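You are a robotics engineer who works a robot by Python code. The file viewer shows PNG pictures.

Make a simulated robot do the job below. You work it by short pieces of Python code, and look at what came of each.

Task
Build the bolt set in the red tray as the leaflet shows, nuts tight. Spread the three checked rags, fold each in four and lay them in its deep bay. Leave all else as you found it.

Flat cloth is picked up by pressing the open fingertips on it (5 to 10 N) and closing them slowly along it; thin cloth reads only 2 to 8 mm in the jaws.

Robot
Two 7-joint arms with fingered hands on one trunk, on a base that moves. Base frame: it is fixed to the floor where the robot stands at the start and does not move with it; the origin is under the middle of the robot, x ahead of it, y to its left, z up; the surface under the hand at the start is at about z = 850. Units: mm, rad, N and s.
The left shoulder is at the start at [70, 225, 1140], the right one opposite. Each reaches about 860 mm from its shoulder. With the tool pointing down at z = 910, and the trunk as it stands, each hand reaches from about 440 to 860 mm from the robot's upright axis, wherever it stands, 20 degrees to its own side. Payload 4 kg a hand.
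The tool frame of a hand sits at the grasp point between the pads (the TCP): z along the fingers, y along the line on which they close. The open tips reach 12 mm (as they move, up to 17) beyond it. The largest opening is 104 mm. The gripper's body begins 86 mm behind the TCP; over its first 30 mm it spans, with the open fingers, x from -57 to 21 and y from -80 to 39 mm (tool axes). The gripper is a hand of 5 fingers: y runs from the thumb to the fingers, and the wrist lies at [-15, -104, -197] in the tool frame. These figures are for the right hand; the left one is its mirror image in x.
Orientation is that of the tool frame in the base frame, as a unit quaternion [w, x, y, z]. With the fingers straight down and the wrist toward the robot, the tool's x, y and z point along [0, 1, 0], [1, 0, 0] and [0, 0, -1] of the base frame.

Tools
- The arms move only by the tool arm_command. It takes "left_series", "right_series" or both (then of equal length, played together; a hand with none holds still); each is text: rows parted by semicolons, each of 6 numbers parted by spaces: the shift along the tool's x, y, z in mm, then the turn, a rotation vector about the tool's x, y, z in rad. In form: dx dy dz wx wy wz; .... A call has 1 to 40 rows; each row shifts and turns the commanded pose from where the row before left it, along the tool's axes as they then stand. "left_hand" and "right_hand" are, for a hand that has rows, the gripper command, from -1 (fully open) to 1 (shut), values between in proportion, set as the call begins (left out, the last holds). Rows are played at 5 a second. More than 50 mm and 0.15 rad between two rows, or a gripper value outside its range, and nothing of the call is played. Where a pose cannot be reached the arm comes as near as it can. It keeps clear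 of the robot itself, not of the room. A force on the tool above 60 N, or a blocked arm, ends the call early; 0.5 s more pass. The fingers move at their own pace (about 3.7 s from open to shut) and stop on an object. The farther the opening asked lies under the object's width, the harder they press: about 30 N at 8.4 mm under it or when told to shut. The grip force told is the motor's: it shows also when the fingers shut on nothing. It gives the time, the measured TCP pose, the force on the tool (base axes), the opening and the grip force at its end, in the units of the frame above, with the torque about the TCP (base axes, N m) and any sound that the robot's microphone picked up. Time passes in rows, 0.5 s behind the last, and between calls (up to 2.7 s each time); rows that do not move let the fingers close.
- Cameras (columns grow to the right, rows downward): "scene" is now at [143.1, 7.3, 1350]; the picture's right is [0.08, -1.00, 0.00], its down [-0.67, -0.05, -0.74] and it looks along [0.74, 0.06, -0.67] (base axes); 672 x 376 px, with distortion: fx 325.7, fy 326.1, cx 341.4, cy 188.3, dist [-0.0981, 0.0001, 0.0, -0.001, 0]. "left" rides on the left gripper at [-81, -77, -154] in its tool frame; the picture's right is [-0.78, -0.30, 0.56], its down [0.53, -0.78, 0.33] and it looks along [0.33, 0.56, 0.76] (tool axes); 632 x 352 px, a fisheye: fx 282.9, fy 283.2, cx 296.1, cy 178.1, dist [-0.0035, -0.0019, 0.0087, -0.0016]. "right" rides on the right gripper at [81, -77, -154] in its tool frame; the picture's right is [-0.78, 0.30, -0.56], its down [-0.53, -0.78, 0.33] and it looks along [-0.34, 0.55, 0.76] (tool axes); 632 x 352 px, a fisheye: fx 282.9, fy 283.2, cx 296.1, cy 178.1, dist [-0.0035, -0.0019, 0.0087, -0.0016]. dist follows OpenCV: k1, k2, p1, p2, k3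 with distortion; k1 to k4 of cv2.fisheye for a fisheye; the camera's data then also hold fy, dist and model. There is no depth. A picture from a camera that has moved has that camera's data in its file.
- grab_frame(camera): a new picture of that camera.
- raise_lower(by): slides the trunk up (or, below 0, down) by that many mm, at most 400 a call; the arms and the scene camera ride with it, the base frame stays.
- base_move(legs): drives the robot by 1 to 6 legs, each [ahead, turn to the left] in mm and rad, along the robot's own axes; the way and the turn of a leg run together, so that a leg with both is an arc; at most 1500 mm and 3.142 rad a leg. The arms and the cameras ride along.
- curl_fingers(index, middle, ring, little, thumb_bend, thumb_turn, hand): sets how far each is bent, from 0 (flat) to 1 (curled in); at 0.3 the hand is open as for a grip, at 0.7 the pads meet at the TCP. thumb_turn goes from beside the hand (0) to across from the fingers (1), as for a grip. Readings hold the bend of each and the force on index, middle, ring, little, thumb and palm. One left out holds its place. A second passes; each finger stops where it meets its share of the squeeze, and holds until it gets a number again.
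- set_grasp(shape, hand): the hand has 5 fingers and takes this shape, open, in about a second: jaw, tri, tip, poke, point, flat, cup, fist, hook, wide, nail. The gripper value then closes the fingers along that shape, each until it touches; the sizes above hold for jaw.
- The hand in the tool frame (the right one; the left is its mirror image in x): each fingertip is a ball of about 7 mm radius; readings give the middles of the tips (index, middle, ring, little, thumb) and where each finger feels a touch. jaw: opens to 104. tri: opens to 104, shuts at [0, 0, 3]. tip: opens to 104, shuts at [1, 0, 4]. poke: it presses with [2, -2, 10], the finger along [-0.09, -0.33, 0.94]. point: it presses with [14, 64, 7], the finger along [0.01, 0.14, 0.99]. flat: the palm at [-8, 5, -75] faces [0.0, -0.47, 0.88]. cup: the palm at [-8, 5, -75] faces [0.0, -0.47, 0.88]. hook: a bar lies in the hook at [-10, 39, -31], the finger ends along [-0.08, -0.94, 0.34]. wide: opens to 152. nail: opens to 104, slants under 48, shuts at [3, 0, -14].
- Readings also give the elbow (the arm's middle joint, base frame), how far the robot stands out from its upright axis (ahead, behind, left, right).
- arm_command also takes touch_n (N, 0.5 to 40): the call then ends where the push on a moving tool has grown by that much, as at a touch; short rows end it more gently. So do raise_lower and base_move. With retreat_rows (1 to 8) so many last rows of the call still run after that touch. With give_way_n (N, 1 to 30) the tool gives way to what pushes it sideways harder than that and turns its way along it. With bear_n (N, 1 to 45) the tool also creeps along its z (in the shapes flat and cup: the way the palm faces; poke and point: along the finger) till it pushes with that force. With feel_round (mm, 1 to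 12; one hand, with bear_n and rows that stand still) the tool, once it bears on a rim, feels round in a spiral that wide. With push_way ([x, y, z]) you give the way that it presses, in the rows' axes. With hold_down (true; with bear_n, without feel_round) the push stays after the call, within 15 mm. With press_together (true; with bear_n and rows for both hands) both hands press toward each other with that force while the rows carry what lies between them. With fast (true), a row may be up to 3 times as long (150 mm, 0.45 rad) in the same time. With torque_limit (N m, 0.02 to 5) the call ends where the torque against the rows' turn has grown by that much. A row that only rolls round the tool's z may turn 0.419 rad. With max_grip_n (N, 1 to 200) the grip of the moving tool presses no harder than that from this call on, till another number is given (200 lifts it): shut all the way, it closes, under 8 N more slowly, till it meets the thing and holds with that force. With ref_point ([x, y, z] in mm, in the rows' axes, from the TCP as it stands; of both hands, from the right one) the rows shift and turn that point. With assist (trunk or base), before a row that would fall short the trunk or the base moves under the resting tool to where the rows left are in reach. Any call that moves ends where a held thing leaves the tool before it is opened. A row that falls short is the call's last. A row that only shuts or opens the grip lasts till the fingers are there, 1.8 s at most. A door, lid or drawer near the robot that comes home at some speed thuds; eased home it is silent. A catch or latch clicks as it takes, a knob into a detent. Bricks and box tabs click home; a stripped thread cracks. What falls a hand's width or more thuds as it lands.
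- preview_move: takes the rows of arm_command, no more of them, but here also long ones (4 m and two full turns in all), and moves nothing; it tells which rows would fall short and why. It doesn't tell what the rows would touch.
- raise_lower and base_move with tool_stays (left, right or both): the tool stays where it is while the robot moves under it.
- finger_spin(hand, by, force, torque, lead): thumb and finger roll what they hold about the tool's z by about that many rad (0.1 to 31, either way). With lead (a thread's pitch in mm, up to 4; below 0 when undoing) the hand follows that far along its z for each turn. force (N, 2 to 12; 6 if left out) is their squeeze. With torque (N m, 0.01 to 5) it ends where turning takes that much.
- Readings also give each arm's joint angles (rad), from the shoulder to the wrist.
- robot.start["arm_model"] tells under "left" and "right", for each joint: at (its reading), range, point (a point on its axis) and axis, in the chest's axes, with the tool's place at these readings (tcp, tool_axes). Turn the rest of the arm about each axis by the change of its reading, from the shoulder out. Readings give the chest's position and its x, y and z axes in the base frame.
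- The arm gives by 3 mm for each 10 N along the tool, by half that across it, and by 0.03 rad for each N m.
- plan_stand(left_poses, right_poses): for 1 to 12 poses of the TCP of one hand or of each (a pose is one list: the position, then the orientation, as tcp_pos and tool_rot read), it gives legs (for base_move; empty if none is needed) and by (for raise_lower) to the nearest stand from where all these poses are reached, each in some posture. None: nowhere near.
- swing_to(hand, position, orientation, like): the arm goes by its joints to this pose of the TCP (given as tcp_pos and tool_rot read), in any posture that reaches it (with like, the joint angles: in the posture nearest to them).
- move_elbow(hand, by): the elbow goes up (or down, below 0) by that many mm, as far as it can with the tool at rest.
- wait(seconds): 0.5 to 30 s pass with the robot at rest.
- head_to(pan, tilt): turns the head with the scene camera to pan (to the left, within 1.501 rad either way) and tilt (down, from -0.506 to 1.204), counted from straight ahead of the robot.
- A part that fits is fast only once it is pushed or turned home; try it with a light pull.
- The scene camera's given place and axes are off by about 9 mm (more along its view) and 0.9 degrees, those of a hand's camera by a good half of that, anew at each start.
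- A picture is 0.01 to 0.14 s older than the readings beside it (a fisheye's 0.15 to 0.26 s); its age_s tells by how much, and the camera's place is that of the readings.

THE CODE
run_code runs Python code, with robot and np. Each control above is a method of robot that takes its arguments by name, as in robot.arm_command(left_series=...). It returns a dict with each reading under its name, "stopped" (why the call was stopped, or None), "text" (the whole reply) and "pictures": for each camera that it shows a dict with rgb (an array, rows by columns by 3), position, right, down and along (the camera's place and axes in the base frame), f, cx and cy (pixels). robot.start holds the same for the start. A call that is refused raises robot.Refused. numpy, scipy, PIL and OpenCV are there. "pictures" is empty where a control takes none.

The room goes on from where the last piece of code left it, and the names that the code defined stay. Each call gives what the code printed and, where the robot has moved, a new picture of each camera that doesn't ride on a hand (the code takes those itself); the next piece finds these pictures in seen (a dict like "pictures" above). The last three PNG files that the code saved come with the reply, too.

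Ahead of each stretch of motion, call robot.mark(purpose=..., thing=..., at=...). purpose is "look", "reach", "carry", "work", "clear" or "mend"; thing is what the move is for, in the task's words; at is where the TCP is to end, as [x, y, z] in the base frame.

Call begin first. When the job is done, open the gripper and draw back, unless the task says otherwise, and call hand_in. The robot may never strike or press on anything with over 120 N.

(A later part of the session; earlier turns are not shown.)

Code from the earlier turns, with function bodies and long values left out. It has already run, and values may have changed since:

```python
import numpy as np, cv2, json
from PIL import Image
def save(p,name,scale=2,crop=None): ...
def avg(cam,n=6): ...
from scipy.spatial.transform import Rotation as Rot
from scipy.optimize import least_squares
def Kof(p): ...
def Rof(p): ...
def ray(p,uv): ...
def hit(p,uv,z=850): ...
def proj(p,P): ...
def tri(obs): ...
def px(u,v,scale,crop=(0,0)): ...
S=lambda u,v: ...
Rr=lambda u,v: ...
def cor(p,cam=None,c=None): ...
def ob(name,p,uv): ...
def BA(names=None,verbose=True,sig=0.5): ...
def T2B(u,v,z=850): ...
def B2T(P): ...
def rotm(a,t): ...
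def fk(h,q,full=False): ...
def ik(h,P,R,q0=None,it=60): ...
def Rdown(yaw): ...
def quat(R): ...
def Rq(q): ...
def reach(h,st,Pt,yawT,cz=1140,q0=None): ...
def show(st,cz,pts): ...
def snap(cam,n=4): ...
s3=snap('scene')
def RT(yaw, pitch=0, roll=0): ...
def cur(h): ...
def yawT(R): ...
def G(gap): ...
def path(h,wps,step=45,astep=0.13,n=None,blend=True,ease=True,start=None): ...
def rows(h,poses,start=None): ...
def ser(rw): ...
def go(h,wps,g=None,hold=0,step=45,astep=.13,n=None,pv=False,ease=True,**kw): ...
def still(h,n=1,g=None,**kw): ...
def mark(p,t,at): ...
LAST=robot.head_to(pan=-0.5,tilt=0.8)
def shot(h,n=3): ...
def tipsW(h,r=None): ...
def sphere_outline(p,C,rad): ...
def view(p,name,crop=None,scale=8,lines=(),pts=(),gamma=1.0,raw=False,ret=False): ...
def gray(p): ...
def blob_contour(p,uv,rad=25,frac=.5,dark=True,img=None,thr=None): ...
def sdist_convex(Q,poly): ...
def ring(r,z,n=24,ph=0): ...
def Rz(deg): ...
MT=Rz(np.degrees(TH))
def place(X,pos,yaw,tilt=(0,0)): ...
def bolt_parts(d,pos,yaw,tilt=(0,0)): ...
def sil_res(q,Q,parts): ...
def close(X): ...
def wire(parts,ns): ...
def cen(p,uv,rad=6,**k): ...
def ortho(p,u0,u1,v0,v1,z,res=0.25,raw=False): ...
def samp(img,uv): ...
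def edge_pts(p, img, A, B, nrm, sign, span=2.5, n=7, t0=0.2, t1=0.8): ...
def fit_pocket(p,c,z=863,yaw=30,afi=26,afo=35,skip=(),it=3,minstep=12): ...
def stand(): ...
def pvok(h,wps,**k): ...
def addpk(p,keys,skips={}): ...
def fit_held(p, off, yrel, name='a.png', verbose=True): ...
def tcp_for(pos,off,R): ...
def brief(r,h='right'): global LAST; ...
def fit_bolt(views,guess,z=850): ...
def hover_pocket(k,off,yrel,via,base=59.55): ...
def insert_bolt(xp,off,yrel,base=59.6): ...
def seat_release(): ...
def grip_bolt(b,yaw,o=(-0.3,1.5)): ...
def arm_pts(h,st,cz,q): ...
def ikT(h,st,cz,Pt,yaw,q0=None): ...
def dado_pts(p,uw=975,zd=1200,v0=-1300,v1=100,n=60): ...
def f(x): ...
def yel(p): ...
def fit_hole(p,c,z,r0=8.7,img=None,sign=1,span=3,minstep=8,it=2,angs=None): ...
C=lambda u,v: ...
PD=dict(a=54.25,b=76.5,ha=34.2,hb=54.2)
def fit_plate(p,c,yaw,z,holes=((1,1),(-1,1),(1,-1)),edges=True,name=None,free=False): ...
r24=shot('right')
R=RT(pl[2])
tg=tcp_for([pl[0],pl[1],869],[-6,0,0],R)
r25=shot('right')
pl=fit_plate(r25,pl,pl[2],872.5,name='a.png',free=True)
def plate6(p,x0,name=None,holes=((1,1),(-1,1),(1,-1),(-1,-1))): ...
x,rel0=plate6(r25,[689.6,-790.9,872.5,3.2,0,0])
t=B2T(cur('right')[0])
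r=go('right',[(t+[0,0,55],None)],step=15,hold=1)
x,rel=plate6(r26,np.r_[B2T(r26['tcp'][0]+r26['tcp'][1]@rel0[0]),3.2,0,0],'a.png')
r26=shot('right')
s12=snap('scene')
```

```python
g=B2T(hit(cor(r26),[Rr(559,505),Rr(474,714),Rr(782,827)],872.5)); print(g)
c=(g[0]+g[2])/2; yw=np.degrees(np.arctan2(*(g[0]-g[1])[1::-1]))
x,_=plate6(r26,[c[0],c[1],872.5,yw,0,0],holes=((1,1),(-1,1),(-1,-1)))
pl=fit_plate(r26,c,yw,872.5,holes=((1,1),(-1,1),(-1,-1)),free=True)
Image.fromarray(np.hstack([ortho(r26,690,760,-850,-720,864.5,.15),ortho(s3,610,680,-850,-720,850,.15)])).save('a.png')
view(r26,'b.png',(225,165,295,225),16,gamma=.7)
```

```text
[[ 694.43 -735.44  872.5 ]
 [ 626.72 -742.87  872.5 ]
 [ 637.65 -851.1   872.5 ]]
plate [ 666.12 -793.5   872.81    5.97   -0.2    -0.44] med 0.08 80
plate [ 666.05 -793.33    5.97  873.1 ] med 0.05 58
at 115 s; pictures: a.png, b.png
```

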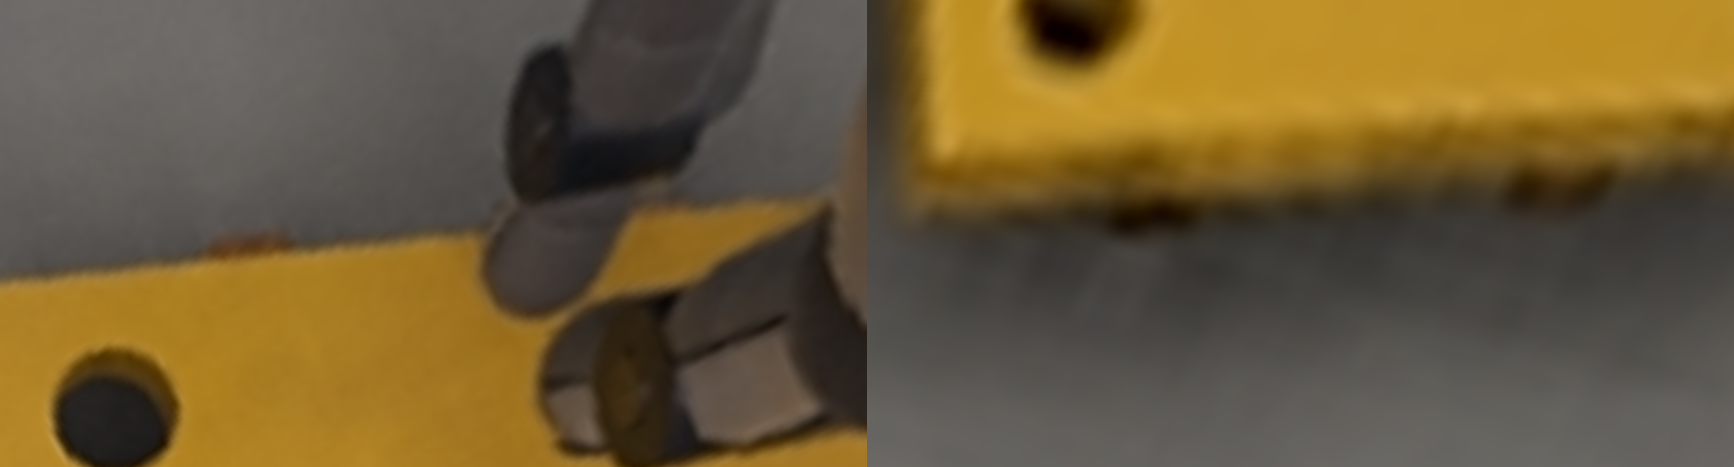

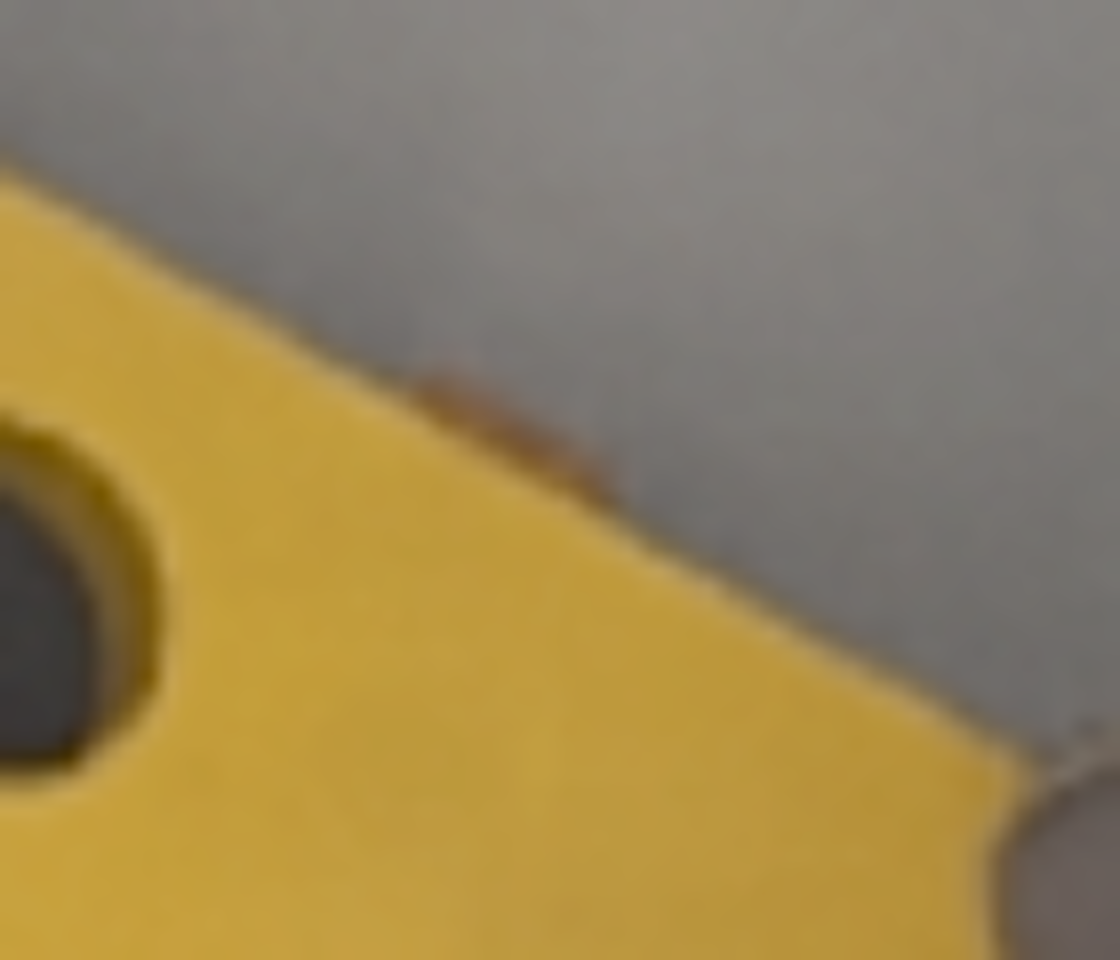

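```python
mark('mend','yellow plate',(650,-793,862))
r=brief(robot.curl_fingers(index=.12,middle=.12,ring=0.02,little=0.02,thumb_bend=.40,thumb_turn=.97,hand='right')); print(r['right_fingertips'],r['right_bend'])
r27=shot('right'); tw=tipsW('right')
view(r27,'a.png',(200,80,460,352),5,[sphere_outline(cor(r27),tw[i],7) for i in range(5)],gamma=.7)
l3=shot('left'); s13=snap('scene'); view(s13,'b.png',(325,80,435,205),9,gamma=.8)
```

```text
t 116.1 | r T[ 691.4 -786.4  917.2] y3.2 F[-1.3  3.  -0.6] gap 63.6 gf 0.0
[[6.4, 30.8, 8.0], [-11.2, 78.1, 0.1], [-32.4, 90.0, -17.0], [-45.9, 53.0, -16.9], [3.7, -46.9, 3.4]] [0.47, 0.19, 0.07, 0.34, 0.41, 0.97]
at 116 s; pictures: scene, a.png, b.png
```

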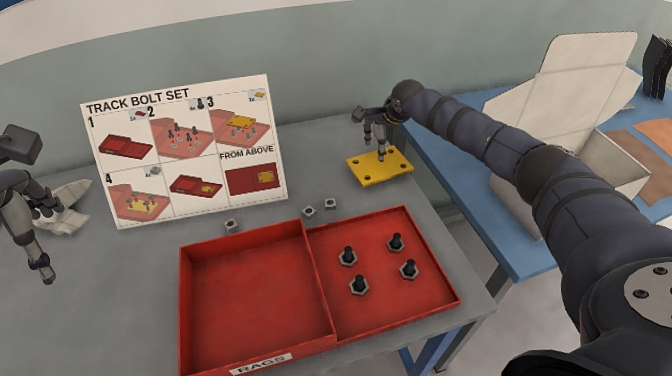

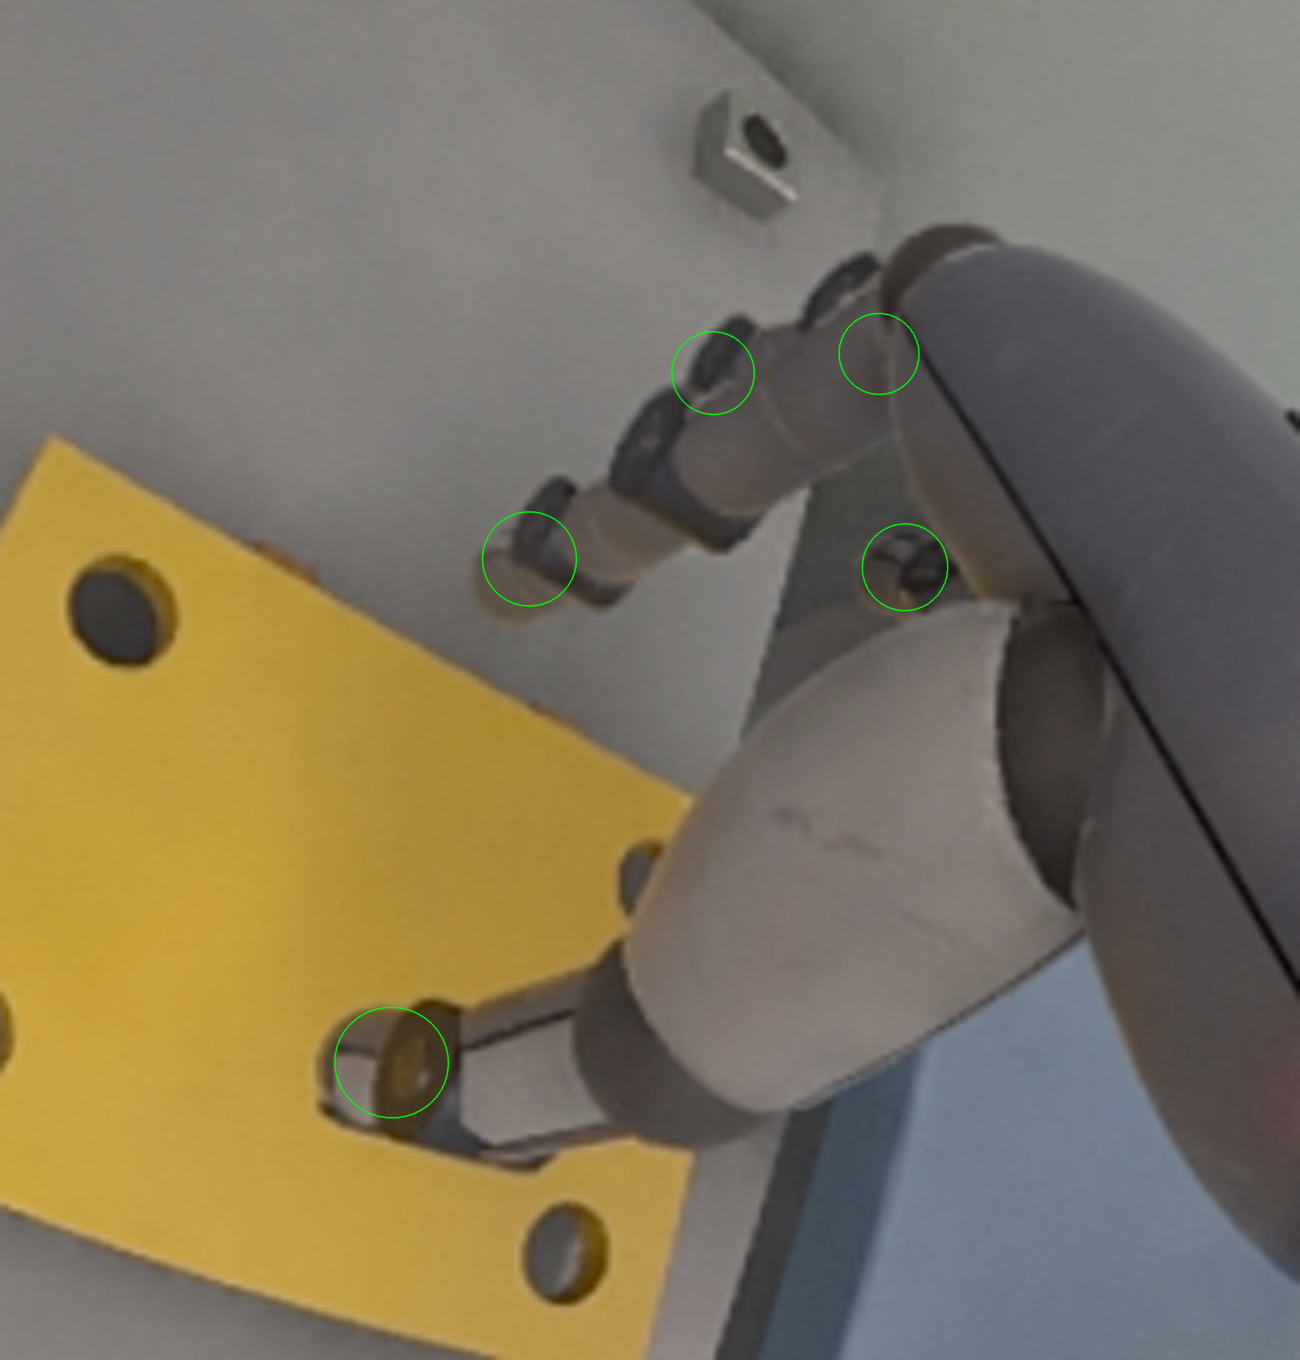

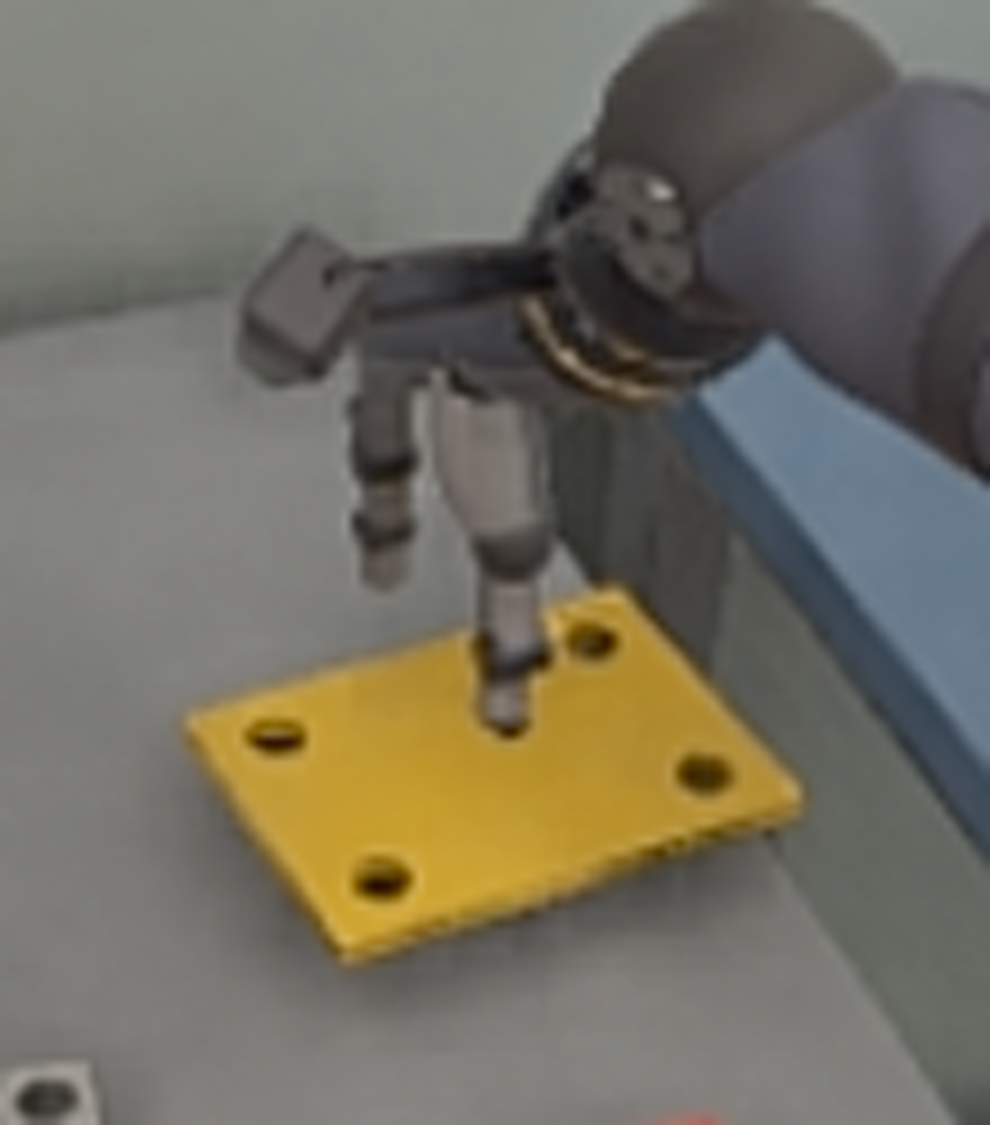

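```python
r=go('right',[((650,-794,905),RT(6,-4))],step=20,hold=1); print(r['right_fingertips'],r['right_bend'])
r28=shot('right'); tw=tipsW('right'); print(B2T(tw))
view(r28,'a.png',(200,60,460,300),5,[sphere_outline(cor(r28),tw[i],7) for i in range(5)],gamma=.7)
l3=shot('left'); view(l3,'b.png',None,2.5,[sphere_outline(cor(l3),tw[i],7) for i in range(5)],gamma=.7)
```

```text
t 117.6 | r T[ 650.1 -794.2  905.3] y6.0 F[1.4 2.4 0.6] gap 85.9 gf 0.0 right joints allow a turn about the tool's z of: [1.745, -0.873]
[[7.1, 49.1, 7.1], [-11.4, 90.1, -5.8], [-31.7, 94.9, -21.8], [-49.4, 65.2, -25.5], [3.4, -52.2, 2.5]] [0.35, 0.12, 0.02, 0.17, 0.11, 1.0]
[[ 697.54 -782.07  894.83]
 [ 741.03 -796.12  904.87]
 [ 749.01 -815.7   920.5 ]
 [ 721.64 -836.36  926.23]
 [ 597.73 -796.24  906.4 ]]
at 118 s; pictures: scene, a.png, b.png
```

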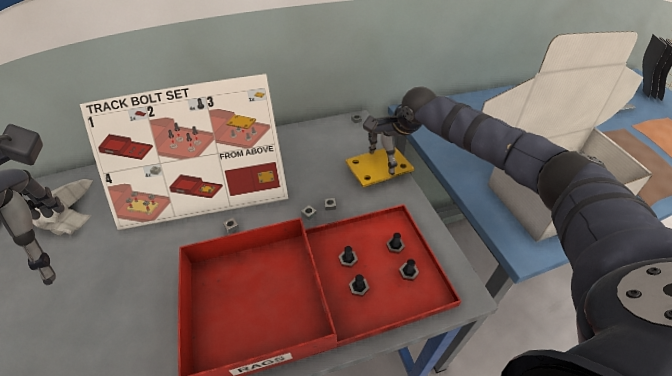

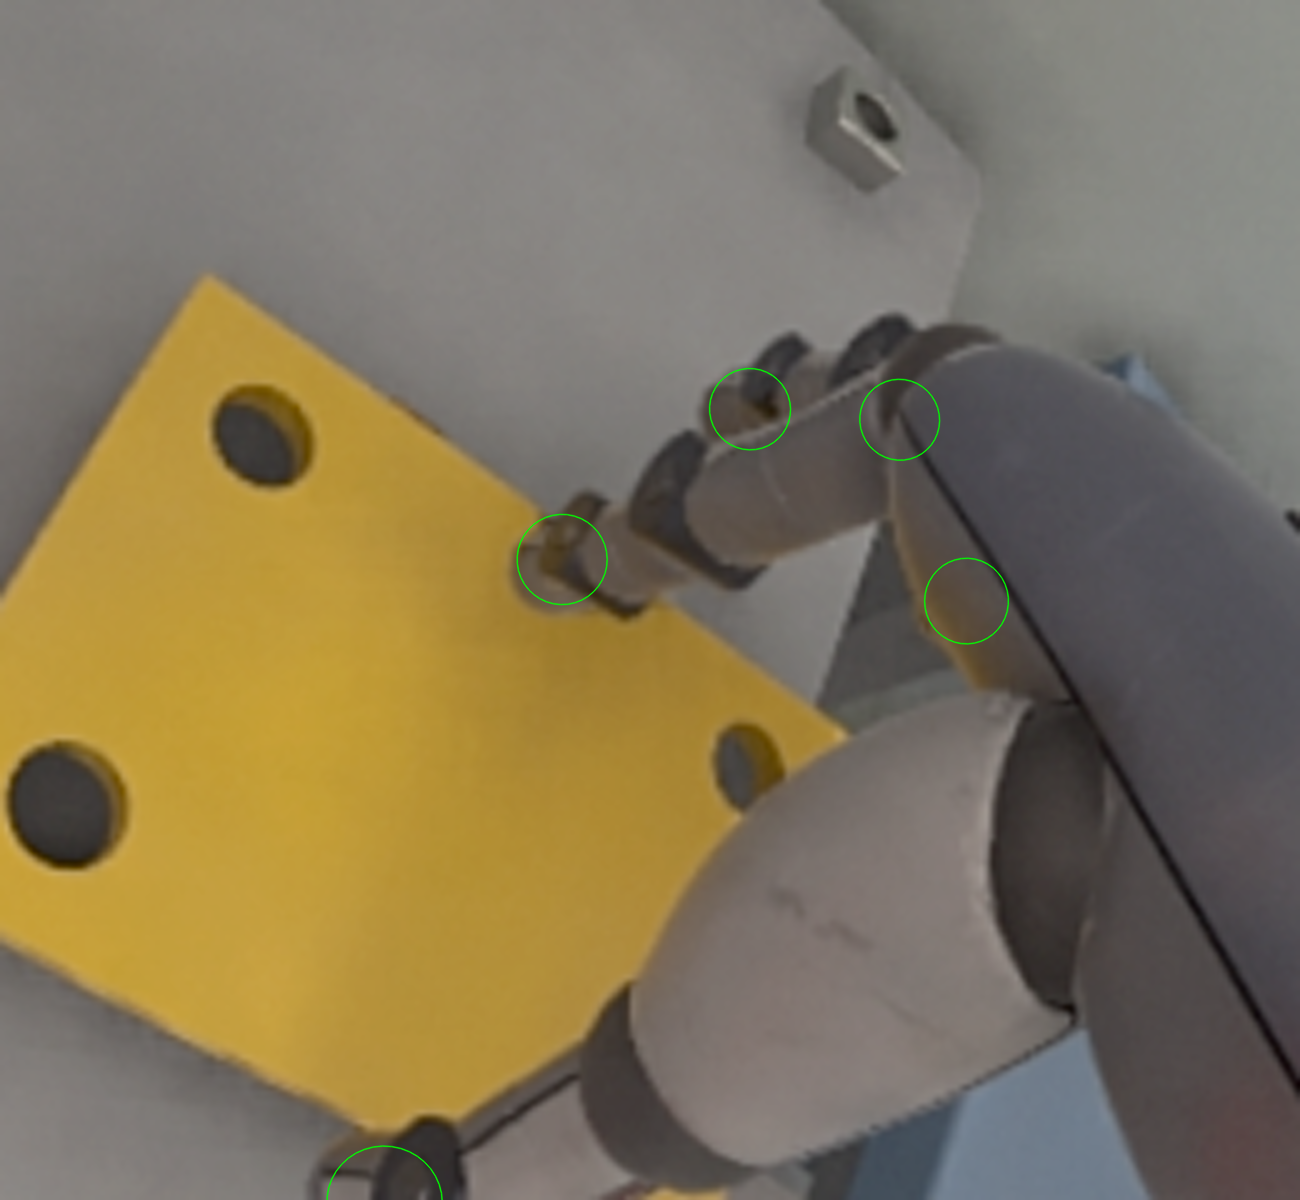

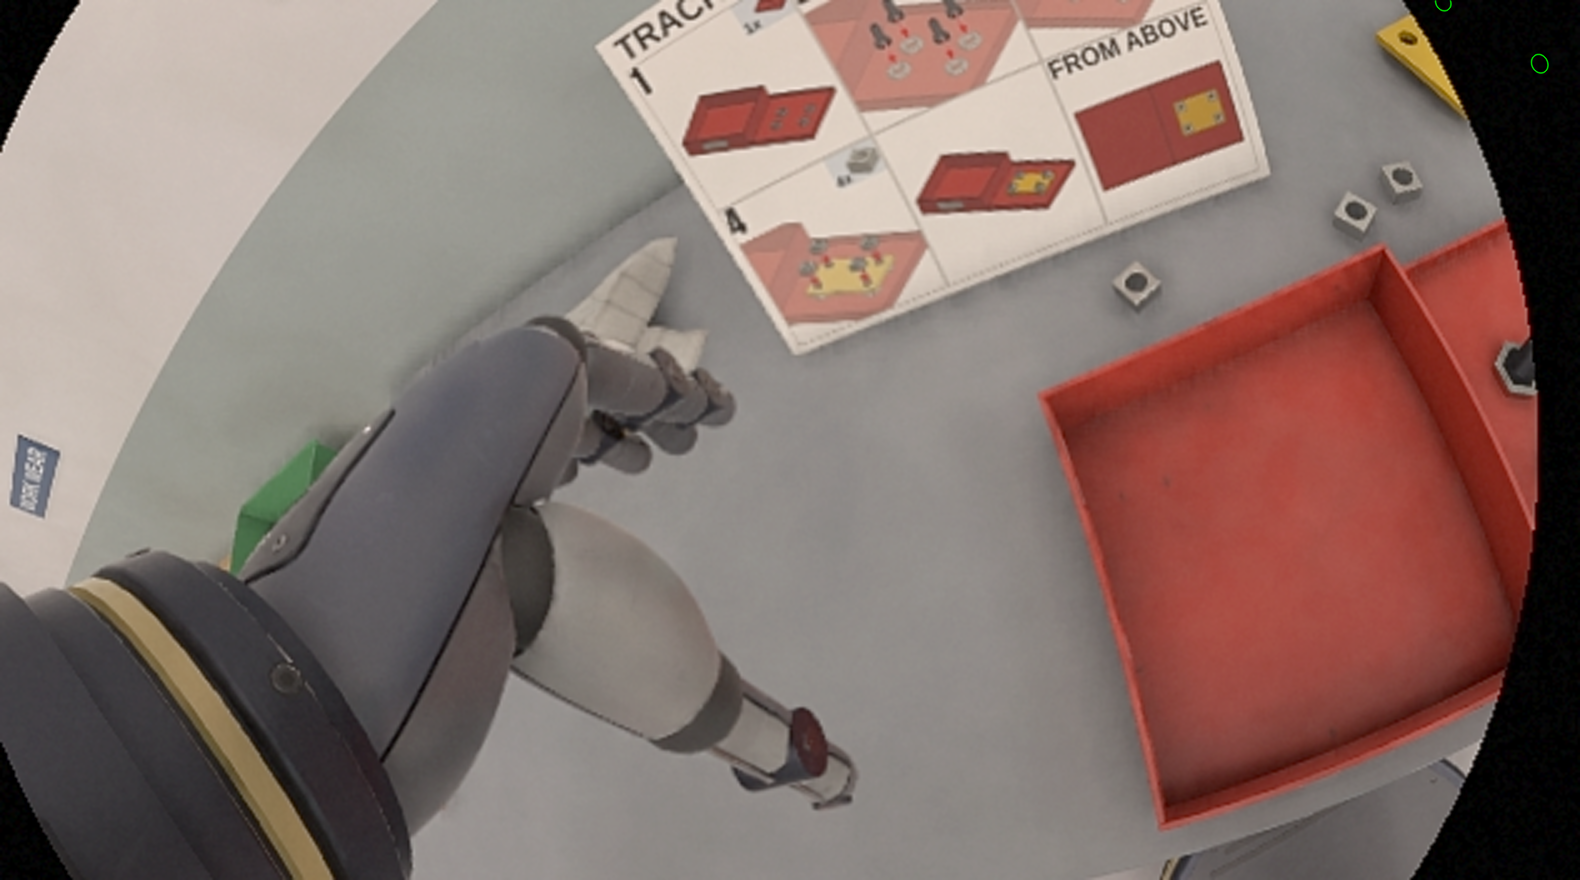

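```python
r=brief(robot.wait(seconds=0.5)); print(r['right_fingertips'],r['right_bend'],r['right_finger forces'],r['right_shape']); print(r['text'])
```

```text
t 118.1 | r T[ 650.1 -794.2  905.1] y5.9 F[1.4 2.4 0.5] gap 96.2 gf 0.1
[[6.6, 56.8, 2.8], [-11.4, 90.1, -5.8], [-31.7, 94.9, -21.8], [-50.6, 67.5, -27.0], [4.0, -54.2, 2.5]] [0.31, 0.12, 0.02, 0.14, 0.33, 1.0] [0.0, 0.0, 0.1, 0.0, 0.1, 0.0] fingers
time: 118.1
left_tcp_pos: [442.1, -28.5, 1146.4]
left_tool_rot: [0.0, 0.449, 0.893, -0.001]
left_force: [0.7, -0.2, 0.6]
left_mean force: [0.69, -0.2, 0.58]
left_torque: [-0.01, 0.18, 0.13]
left_finger_gap: 103.7
left_grasp_force: 0.1
left_shape: jaw
left_bend: [0.3, 0.3, 0.3, 0.3, 0.3, 0.97]
left_finger forces: [0.0, 0.1, 0.1, 0.1, 0.1, 0.1]
left_fingertips: [[-6.2, 57.4, 2.9], [11.5, 58.8, 4.3], [27.2, 59.7, 0.2], [42.6, 57.0, -19.2], [0.5, -58.4, 1.6]]
left_joint angles: [1.372, 0.86, -1.059, 2.159, 1.044, -1.7, 1.124]
left_elbow: [106.0, 79.0, 1230.0]
right_tcp_pos: [927.1, -440.2, 905.1]
right_tool_rot: [-0.017, 0.491, 0.871, -0.03]
right_force: [1.4, 2.4, 0.5]
right_mean force: [1.39, 2.42, 0.52]
right_torque: [-0.44, 0.12, -0.08]
right_finger_gap: 96.2
right_grasp_force: 0.1
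right_shape: fingers
right_bend: [0.31, 0.12, 0.02, 0.14, 0.33, 1.0]
right_finger forces: [0.0, 0.0, 0.1, 0.0, 0.1, 0.0]
right_fingertips: [[6.6, 56.8, 2.8], [-11.4, 90.1, -5.8], [-31.7, 94.9, -21.8], [-50.6, 67.5, -27.0], [4.0, -54.2, 2.5]]
right_joint angles: [0.89, 0.908, -0.913, 1.176, 1.007, -0.939, 0.298]
right_elbow: [626.0, -705.0, 1140.0]
trunk travel left (down, up): [-761.0, 179.0]
robot x, y, heading: [143.7, -467.2, 0.636]
stands out: [750.0, 270.0, 540.0, 550.0]
chest position: [145.8, -470.0, 1265.7]
chest axes: [[0.8027, 0.5964, -0.0002], [-0.5964, 0.8027, 0.0001], [0.0002, 0.0, 1.0]]
head pan, tilt: [-0.499, 0.799]
at 118 s; pictures: scene
```

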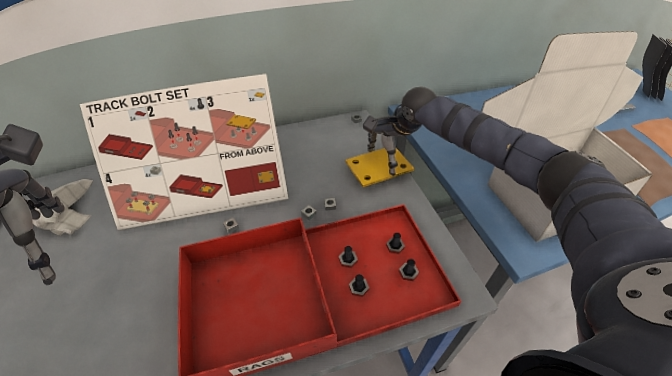

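```python
r=brief(robot.set_grasp(shape='wide',hand='right')); print(r['right_fingertips'],r['right_bend'])
r=brief(robot.curl_fingers(ring=0.02,little=0.02,thumb_bend=.39,hand='right')); print(r['right_fingertips'],r['right_bend'])
```

```text
t 119.0 | r T[ 650.1 -794.   905.2] y6.0 F[1.4 2.4 0.6] gap 151.6 gf 0.0
[[6.0, 82.2, -14.1], [-11.2, 82.3, -13.6], [-27.6, 84.4, -16.2], [-43.2, 74.2, -32.9], [0.3, -82.8, -14.4]] [0.14, 0.16, 0.13, 0.05, 0.0, 1.0]
t 120.2 | r T[ 650.1 -794.1  905.2] y5.9 F[1.4 2.4 0.5] gap 119.9 gf 0.1
[[6.0, 82.2, -14.1], [-11.2, 82.3, -13.6], [-30.9, 95.1, -19.7], [-52.2, 74.8, -34.9], [-15.0, -49.6, 1.5]] [0.14, 0.16, 0.03, 0.0, 0.15, 1.0]
at 120 s; pictures: scene
```

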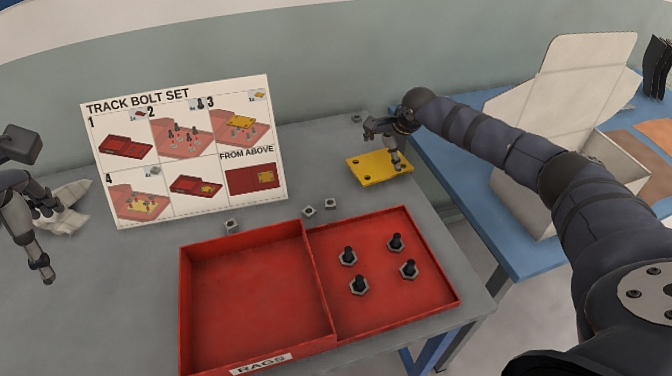

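```python
r=brief(robot.curl_fingers(thumb_bend=.39,thumb_turn=.97,hand='right')); print(r['right_fingertips'],r['right_bend'])
r29=shot('right'); tw=tipsW('right'); print(B2T(tw))
view(r29,'a.png',(200,60,460,352),4,[sphere_outline(cor(r29),tw[i],7) for i in range(5)],gamma=.7)
```

```text
t 121.5 | r T[ 650.1 -794.1  905.2] y5.9 F[1.4 2.5 0.5] gap 120.0 gf 0.0
[[6.0, 82.2, -14.1], [-11.2, 82.3, -13.6], [-32.6, 96.3, -21.4], [-53.0, 76.0, -35.6], [3.8, -50.8, 2.6]] [0.14, 0.16, 0.02, 0.0, 0.22, 1.0]
[[ 732.02 -779.63  913.6 ]
 [ 733.85 -796.73  913.1 ]
 [ 750.47 -816.53  919.91]
 [ 733.38 -838.8   935.47]
 [ 599.11 -795.52  906.11]]
at 121 s; pictures: scene, a.png
```

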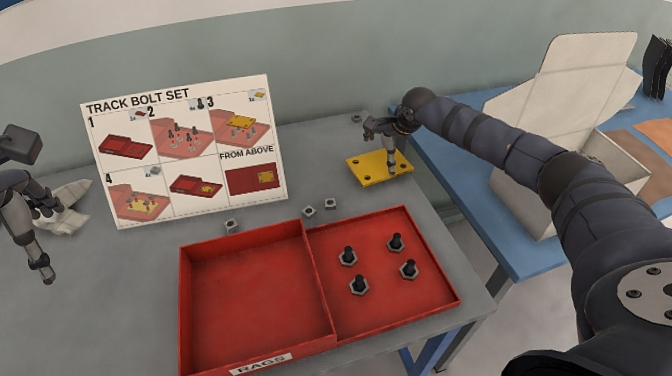

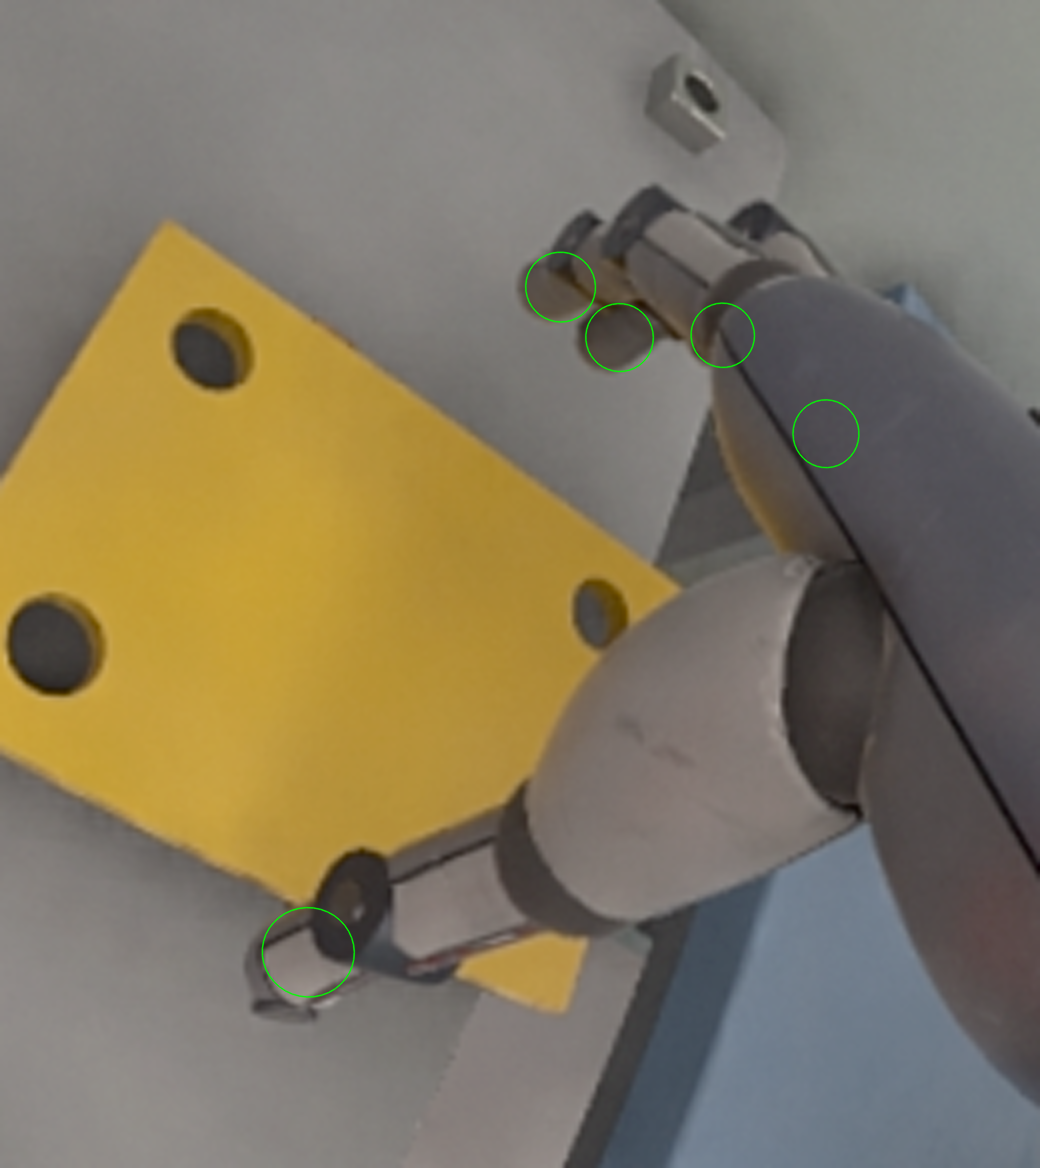

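```python
R=RT(6,-7.2)
def plate_tcp(pl,R,z,gapf=2.0):
    # middle of index+middle tips placed beyond the far edge
    f=place(np.array([[PD['a']+7+gapf,0,0]]),[pl[0],pl[1],z],pl[2])[0]
    return B2T(f-R@np.array([-1.5,82.2,-13.8]))
pl=fit_plate(r29,pl,pl[2],872.7,holes=((1,1),(-1,1),(1,-1)))
tg=plate_tcp(pl,R,867.0,3); print(tg)
r=go('right',[(tg+[0,0,18],R)],step=15,hold=2); print(r['right_fingertips'],r['right_bend'])
r30=shot('right'); tw=tipsW('right'); print(B2T(tw))
view(r30,'a.png',(200,60,460,352),4,[sphere_outline(cor(r30),tw[i],7) for i in range(5)],gamma=.7)
```

```text
plate [ 666.36 -793.45    5.95  872.7 ] med 0.09 57
[ 647.28 -794.01  863.61]
t 123.0 | r T[ 646.6 -793.9  881.5] y5.9 F[-0.5  1.4  1.7] gap 121.0 gf 0.0 right joints allow a turn about the tool's z of: [1.571, -0.873]
[[6.0, 82.2, -14.1], [-11.2, 82.3, -13.6], [-32.6, 96.3, -21.4], [-53.0, 76.0, -35.6], [3.7, -51.6, 3.4]] [0.14, 0.16, 0.02, 0.0, 0.32, 1.0]
[[ 728.93 -779.44  884.98]
 [ 730.72 -796.55  884.41]
 [ 747.71 -816.34  890.28]
 [ 731.57 -838.56  906.89]
 [ 594.93 -795.49  884.75]]
at 123 s; pictures: scene, a.png
```

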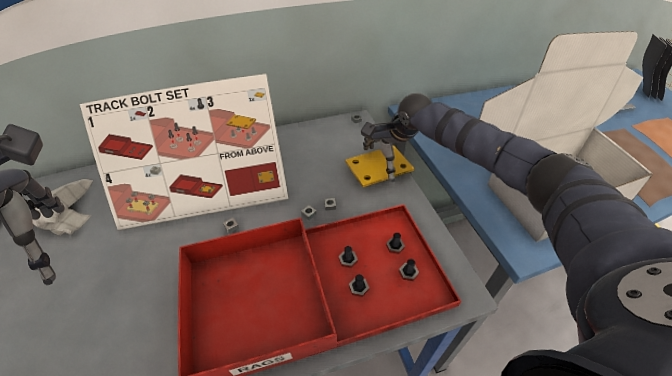

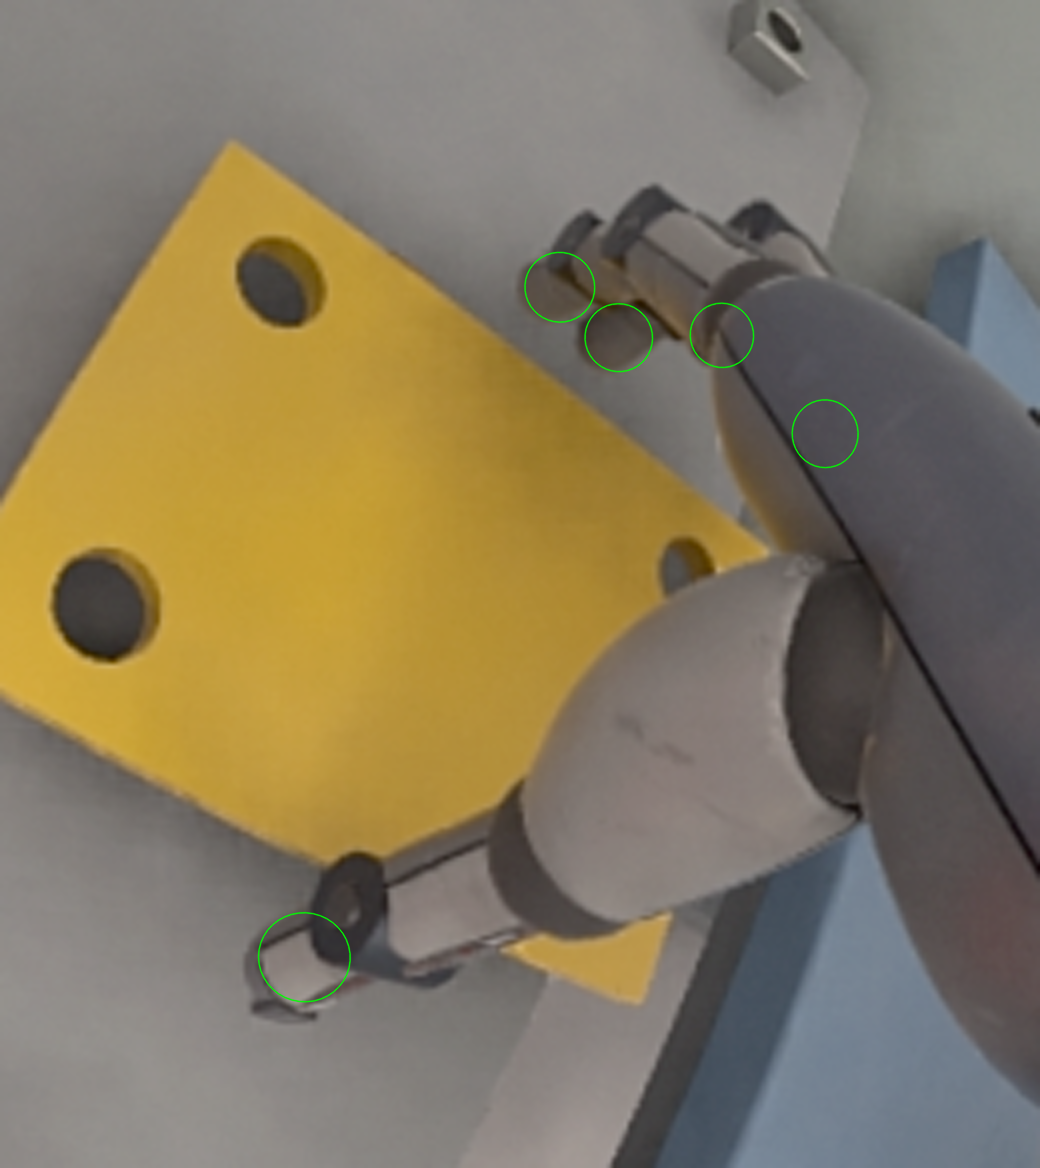

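```python
tg=plate_tcp(pl,R,866.8,2)
r=go('right',[(tg,R)],step=8,hold=1); print(B2T(tipsW('right'))[[0,1,2,4]])
r=brief(robot.curl_fingers(thumb_bend=.45,thumb_turn=.98,hand='right')); print(r['right_fingertips'],r['right_bend'],r['right_finger forces']); print(B2T(tipsW('right'))[[0,1,2,4]])
r31=shot('right'); tw=tipsW('right')
view(r31,'a.png',(200,60,460,352),4,[sphere_outline(cor(r31),tw[i],7) for i in range(5)],gamma=.7)
```

```text
t 124.3 | r T[ 646.6 -794.1  863.1] y6.2 F[-0.2  2.5  1.9] gap 120.4 gf 0.1 right joints allow a turn about the tool's z of: [1.571, -0.698]
[[ 728.75 -779.11  866.73]
 [ 730.64 -796.21  866.29]
 [ 747.73 -815.85  872.35]
 [ 594.84 -795.96  866.2 ]]
t 125.2 | r T[ 646.6 -794.2  863.3] y6.2 F[-0.2  2.5  1.8] gap 120.0 gf 0.1
[[6.0, 82.2, -14.1], [-11.2, 82.3, -13.6], [-32.6, 96.3, -21.4], [-53.0, 76.0, -35.6], [1.7, -50.8, 2.5]] [0.14, 0.16, 0.02, 0.0, 0.22, 1.0] [0.0, 0.0, 0.0, 0.1, 0.0, 0.0]
[[ 728.79 -779.24  866.93]
 [ 730.69 -796.34  866.49]
 [ 747.77 -815.99  872.55]
 [ 596.01 -797.98  867.2 ]]
at 125 s; pictures: scene, a.png
```

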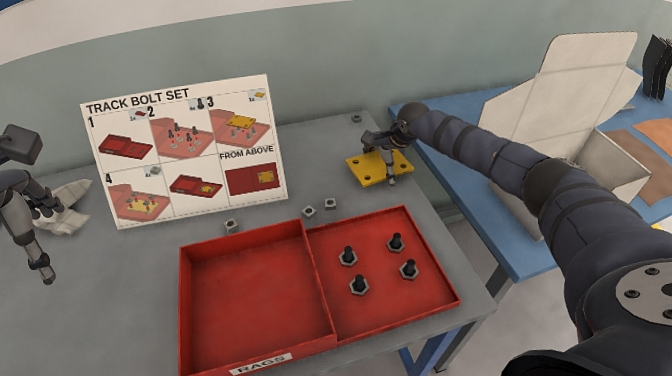

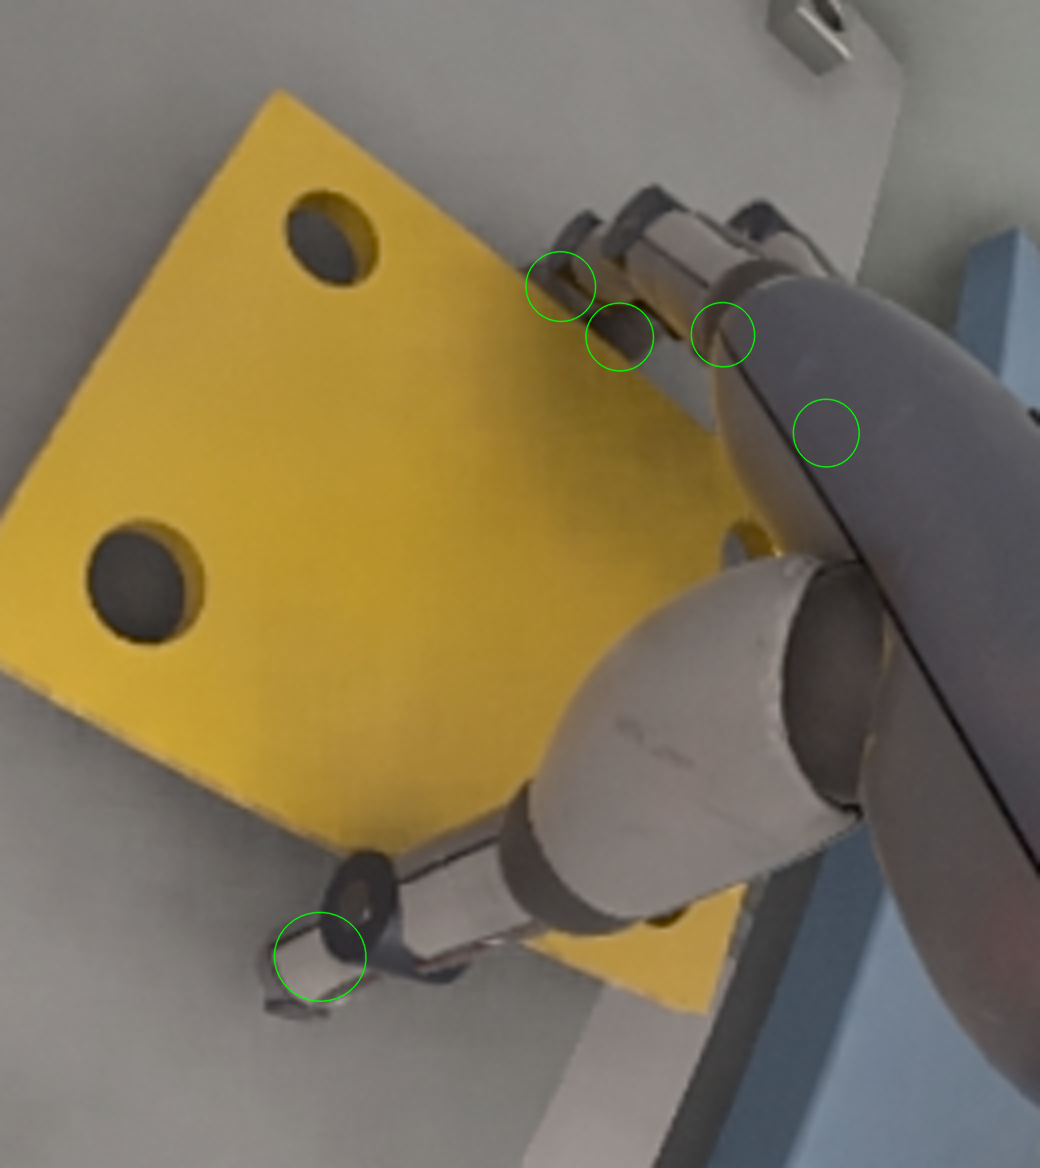

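```python
r=brief(robot.curl_fingers(thumb_bend=.7,thumb_turn=.98,hand='right')); print(r['right_fingertips'],r['right_bend'],r['right_finger forces'])
r=still('right',3); print(r['right_fingertips'],r['right_bend'],r['right_finger forces']); print(B2T(tipsW('right'))[[0,1,2,4]])
print([l for l in r['text'].split('\n') if l.startswith('right_')])
r31=shot('right'); tw=tipsW('right')
view(r31,'a.png',(200,60,460,352),4,[sphere_outline(cor(r31),tw[i],7) for i in range(5)],gamma=.7)
```

```text
t 126.5 | r T[ 646.3 -794.1  864.1] y6.2 F[0.1 2.2 2.8] gap 109.1 gf 12.8
[[6.3, 88.5, -19.8], [-10.9, 88.2, -15.8], [-32.6, 96.3, -21.4], [-53.0, 76.0, -35.6], [1.6, -32.8, 4.3]] [0.08, 0.13, 0.02, 0.0, 0.03, 1.0] [7.8, 4.7, 0.0, 0.0, 13.2, 0.1]
t 127.2 | r T[ 646.4 -793.5  864.3] y6.2 F[-0.4  2.8  3.2] gap 109.1 gf 13.6 right joints allow a turn about the tool's z of: [1.571, -0.698]
[[7.2, 89.3, -20.0], [-10.9, 88.2, -15.8], [-32.6, 96.3, -21.4], [-53.0, 76.0, -35.6], [-0.8, -32.8, 5.3]] [0.08, 0.12, 0.02, 0.0, 0.02, 1.0] [8.3, 5.2, 0.0, 0.0, 14.2, 0.1]
[[ 736.22 -776.46  872.8 ]
 [ 736.56 -794.64  868.82]
 [ 747.59 -815.26  873.4 ]
 [ 613.49 -797.83  863.2 ]]
['right_tcp_pos: [923.5, -441.1, 864.3]', 'right_tool_rot: [-0.03, 0.488, 0.871, -0.056]', 'right_force: [-0.4, 2.8, 3.2]', 'right_mean force: [-0.32, 2.67, 3.18]', 'right_torque: [-0.41, 0.16, -0.1]', 'right_finger_gap: 109.1', 'right_grasp_force: 13.6', 'right_shape: fingers', 'right_bend: [0.08, 0.12, 0.02, 0.0, 0.02, 1.0]', 'right_finger forces: [8.3, 5.2, 0.0, 0.0, 14.2, 0.1]', 'right_fingertips: [[7.2, 89.3, -20.0], [-10.9, 88.2, -15.8], [-32.6, 96.3, -21.4], [-53.0, 76.0, -35.6], [-0.8, -32.8, 5.3]]', 'right_touch: [[6.7, 81.6, -23.7], [-11.8, 83.8, -15.7], -, -, [0.6, -24.1, -6.0]]', 'right_joint angles: [0.874, 0.838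, -0.925, 1.052, 1.021, -0.92, 0.232]', 'right_elbow: [625.0, -686.0, 1126.0]']
at 127 s; pictures: scene, a.png
```

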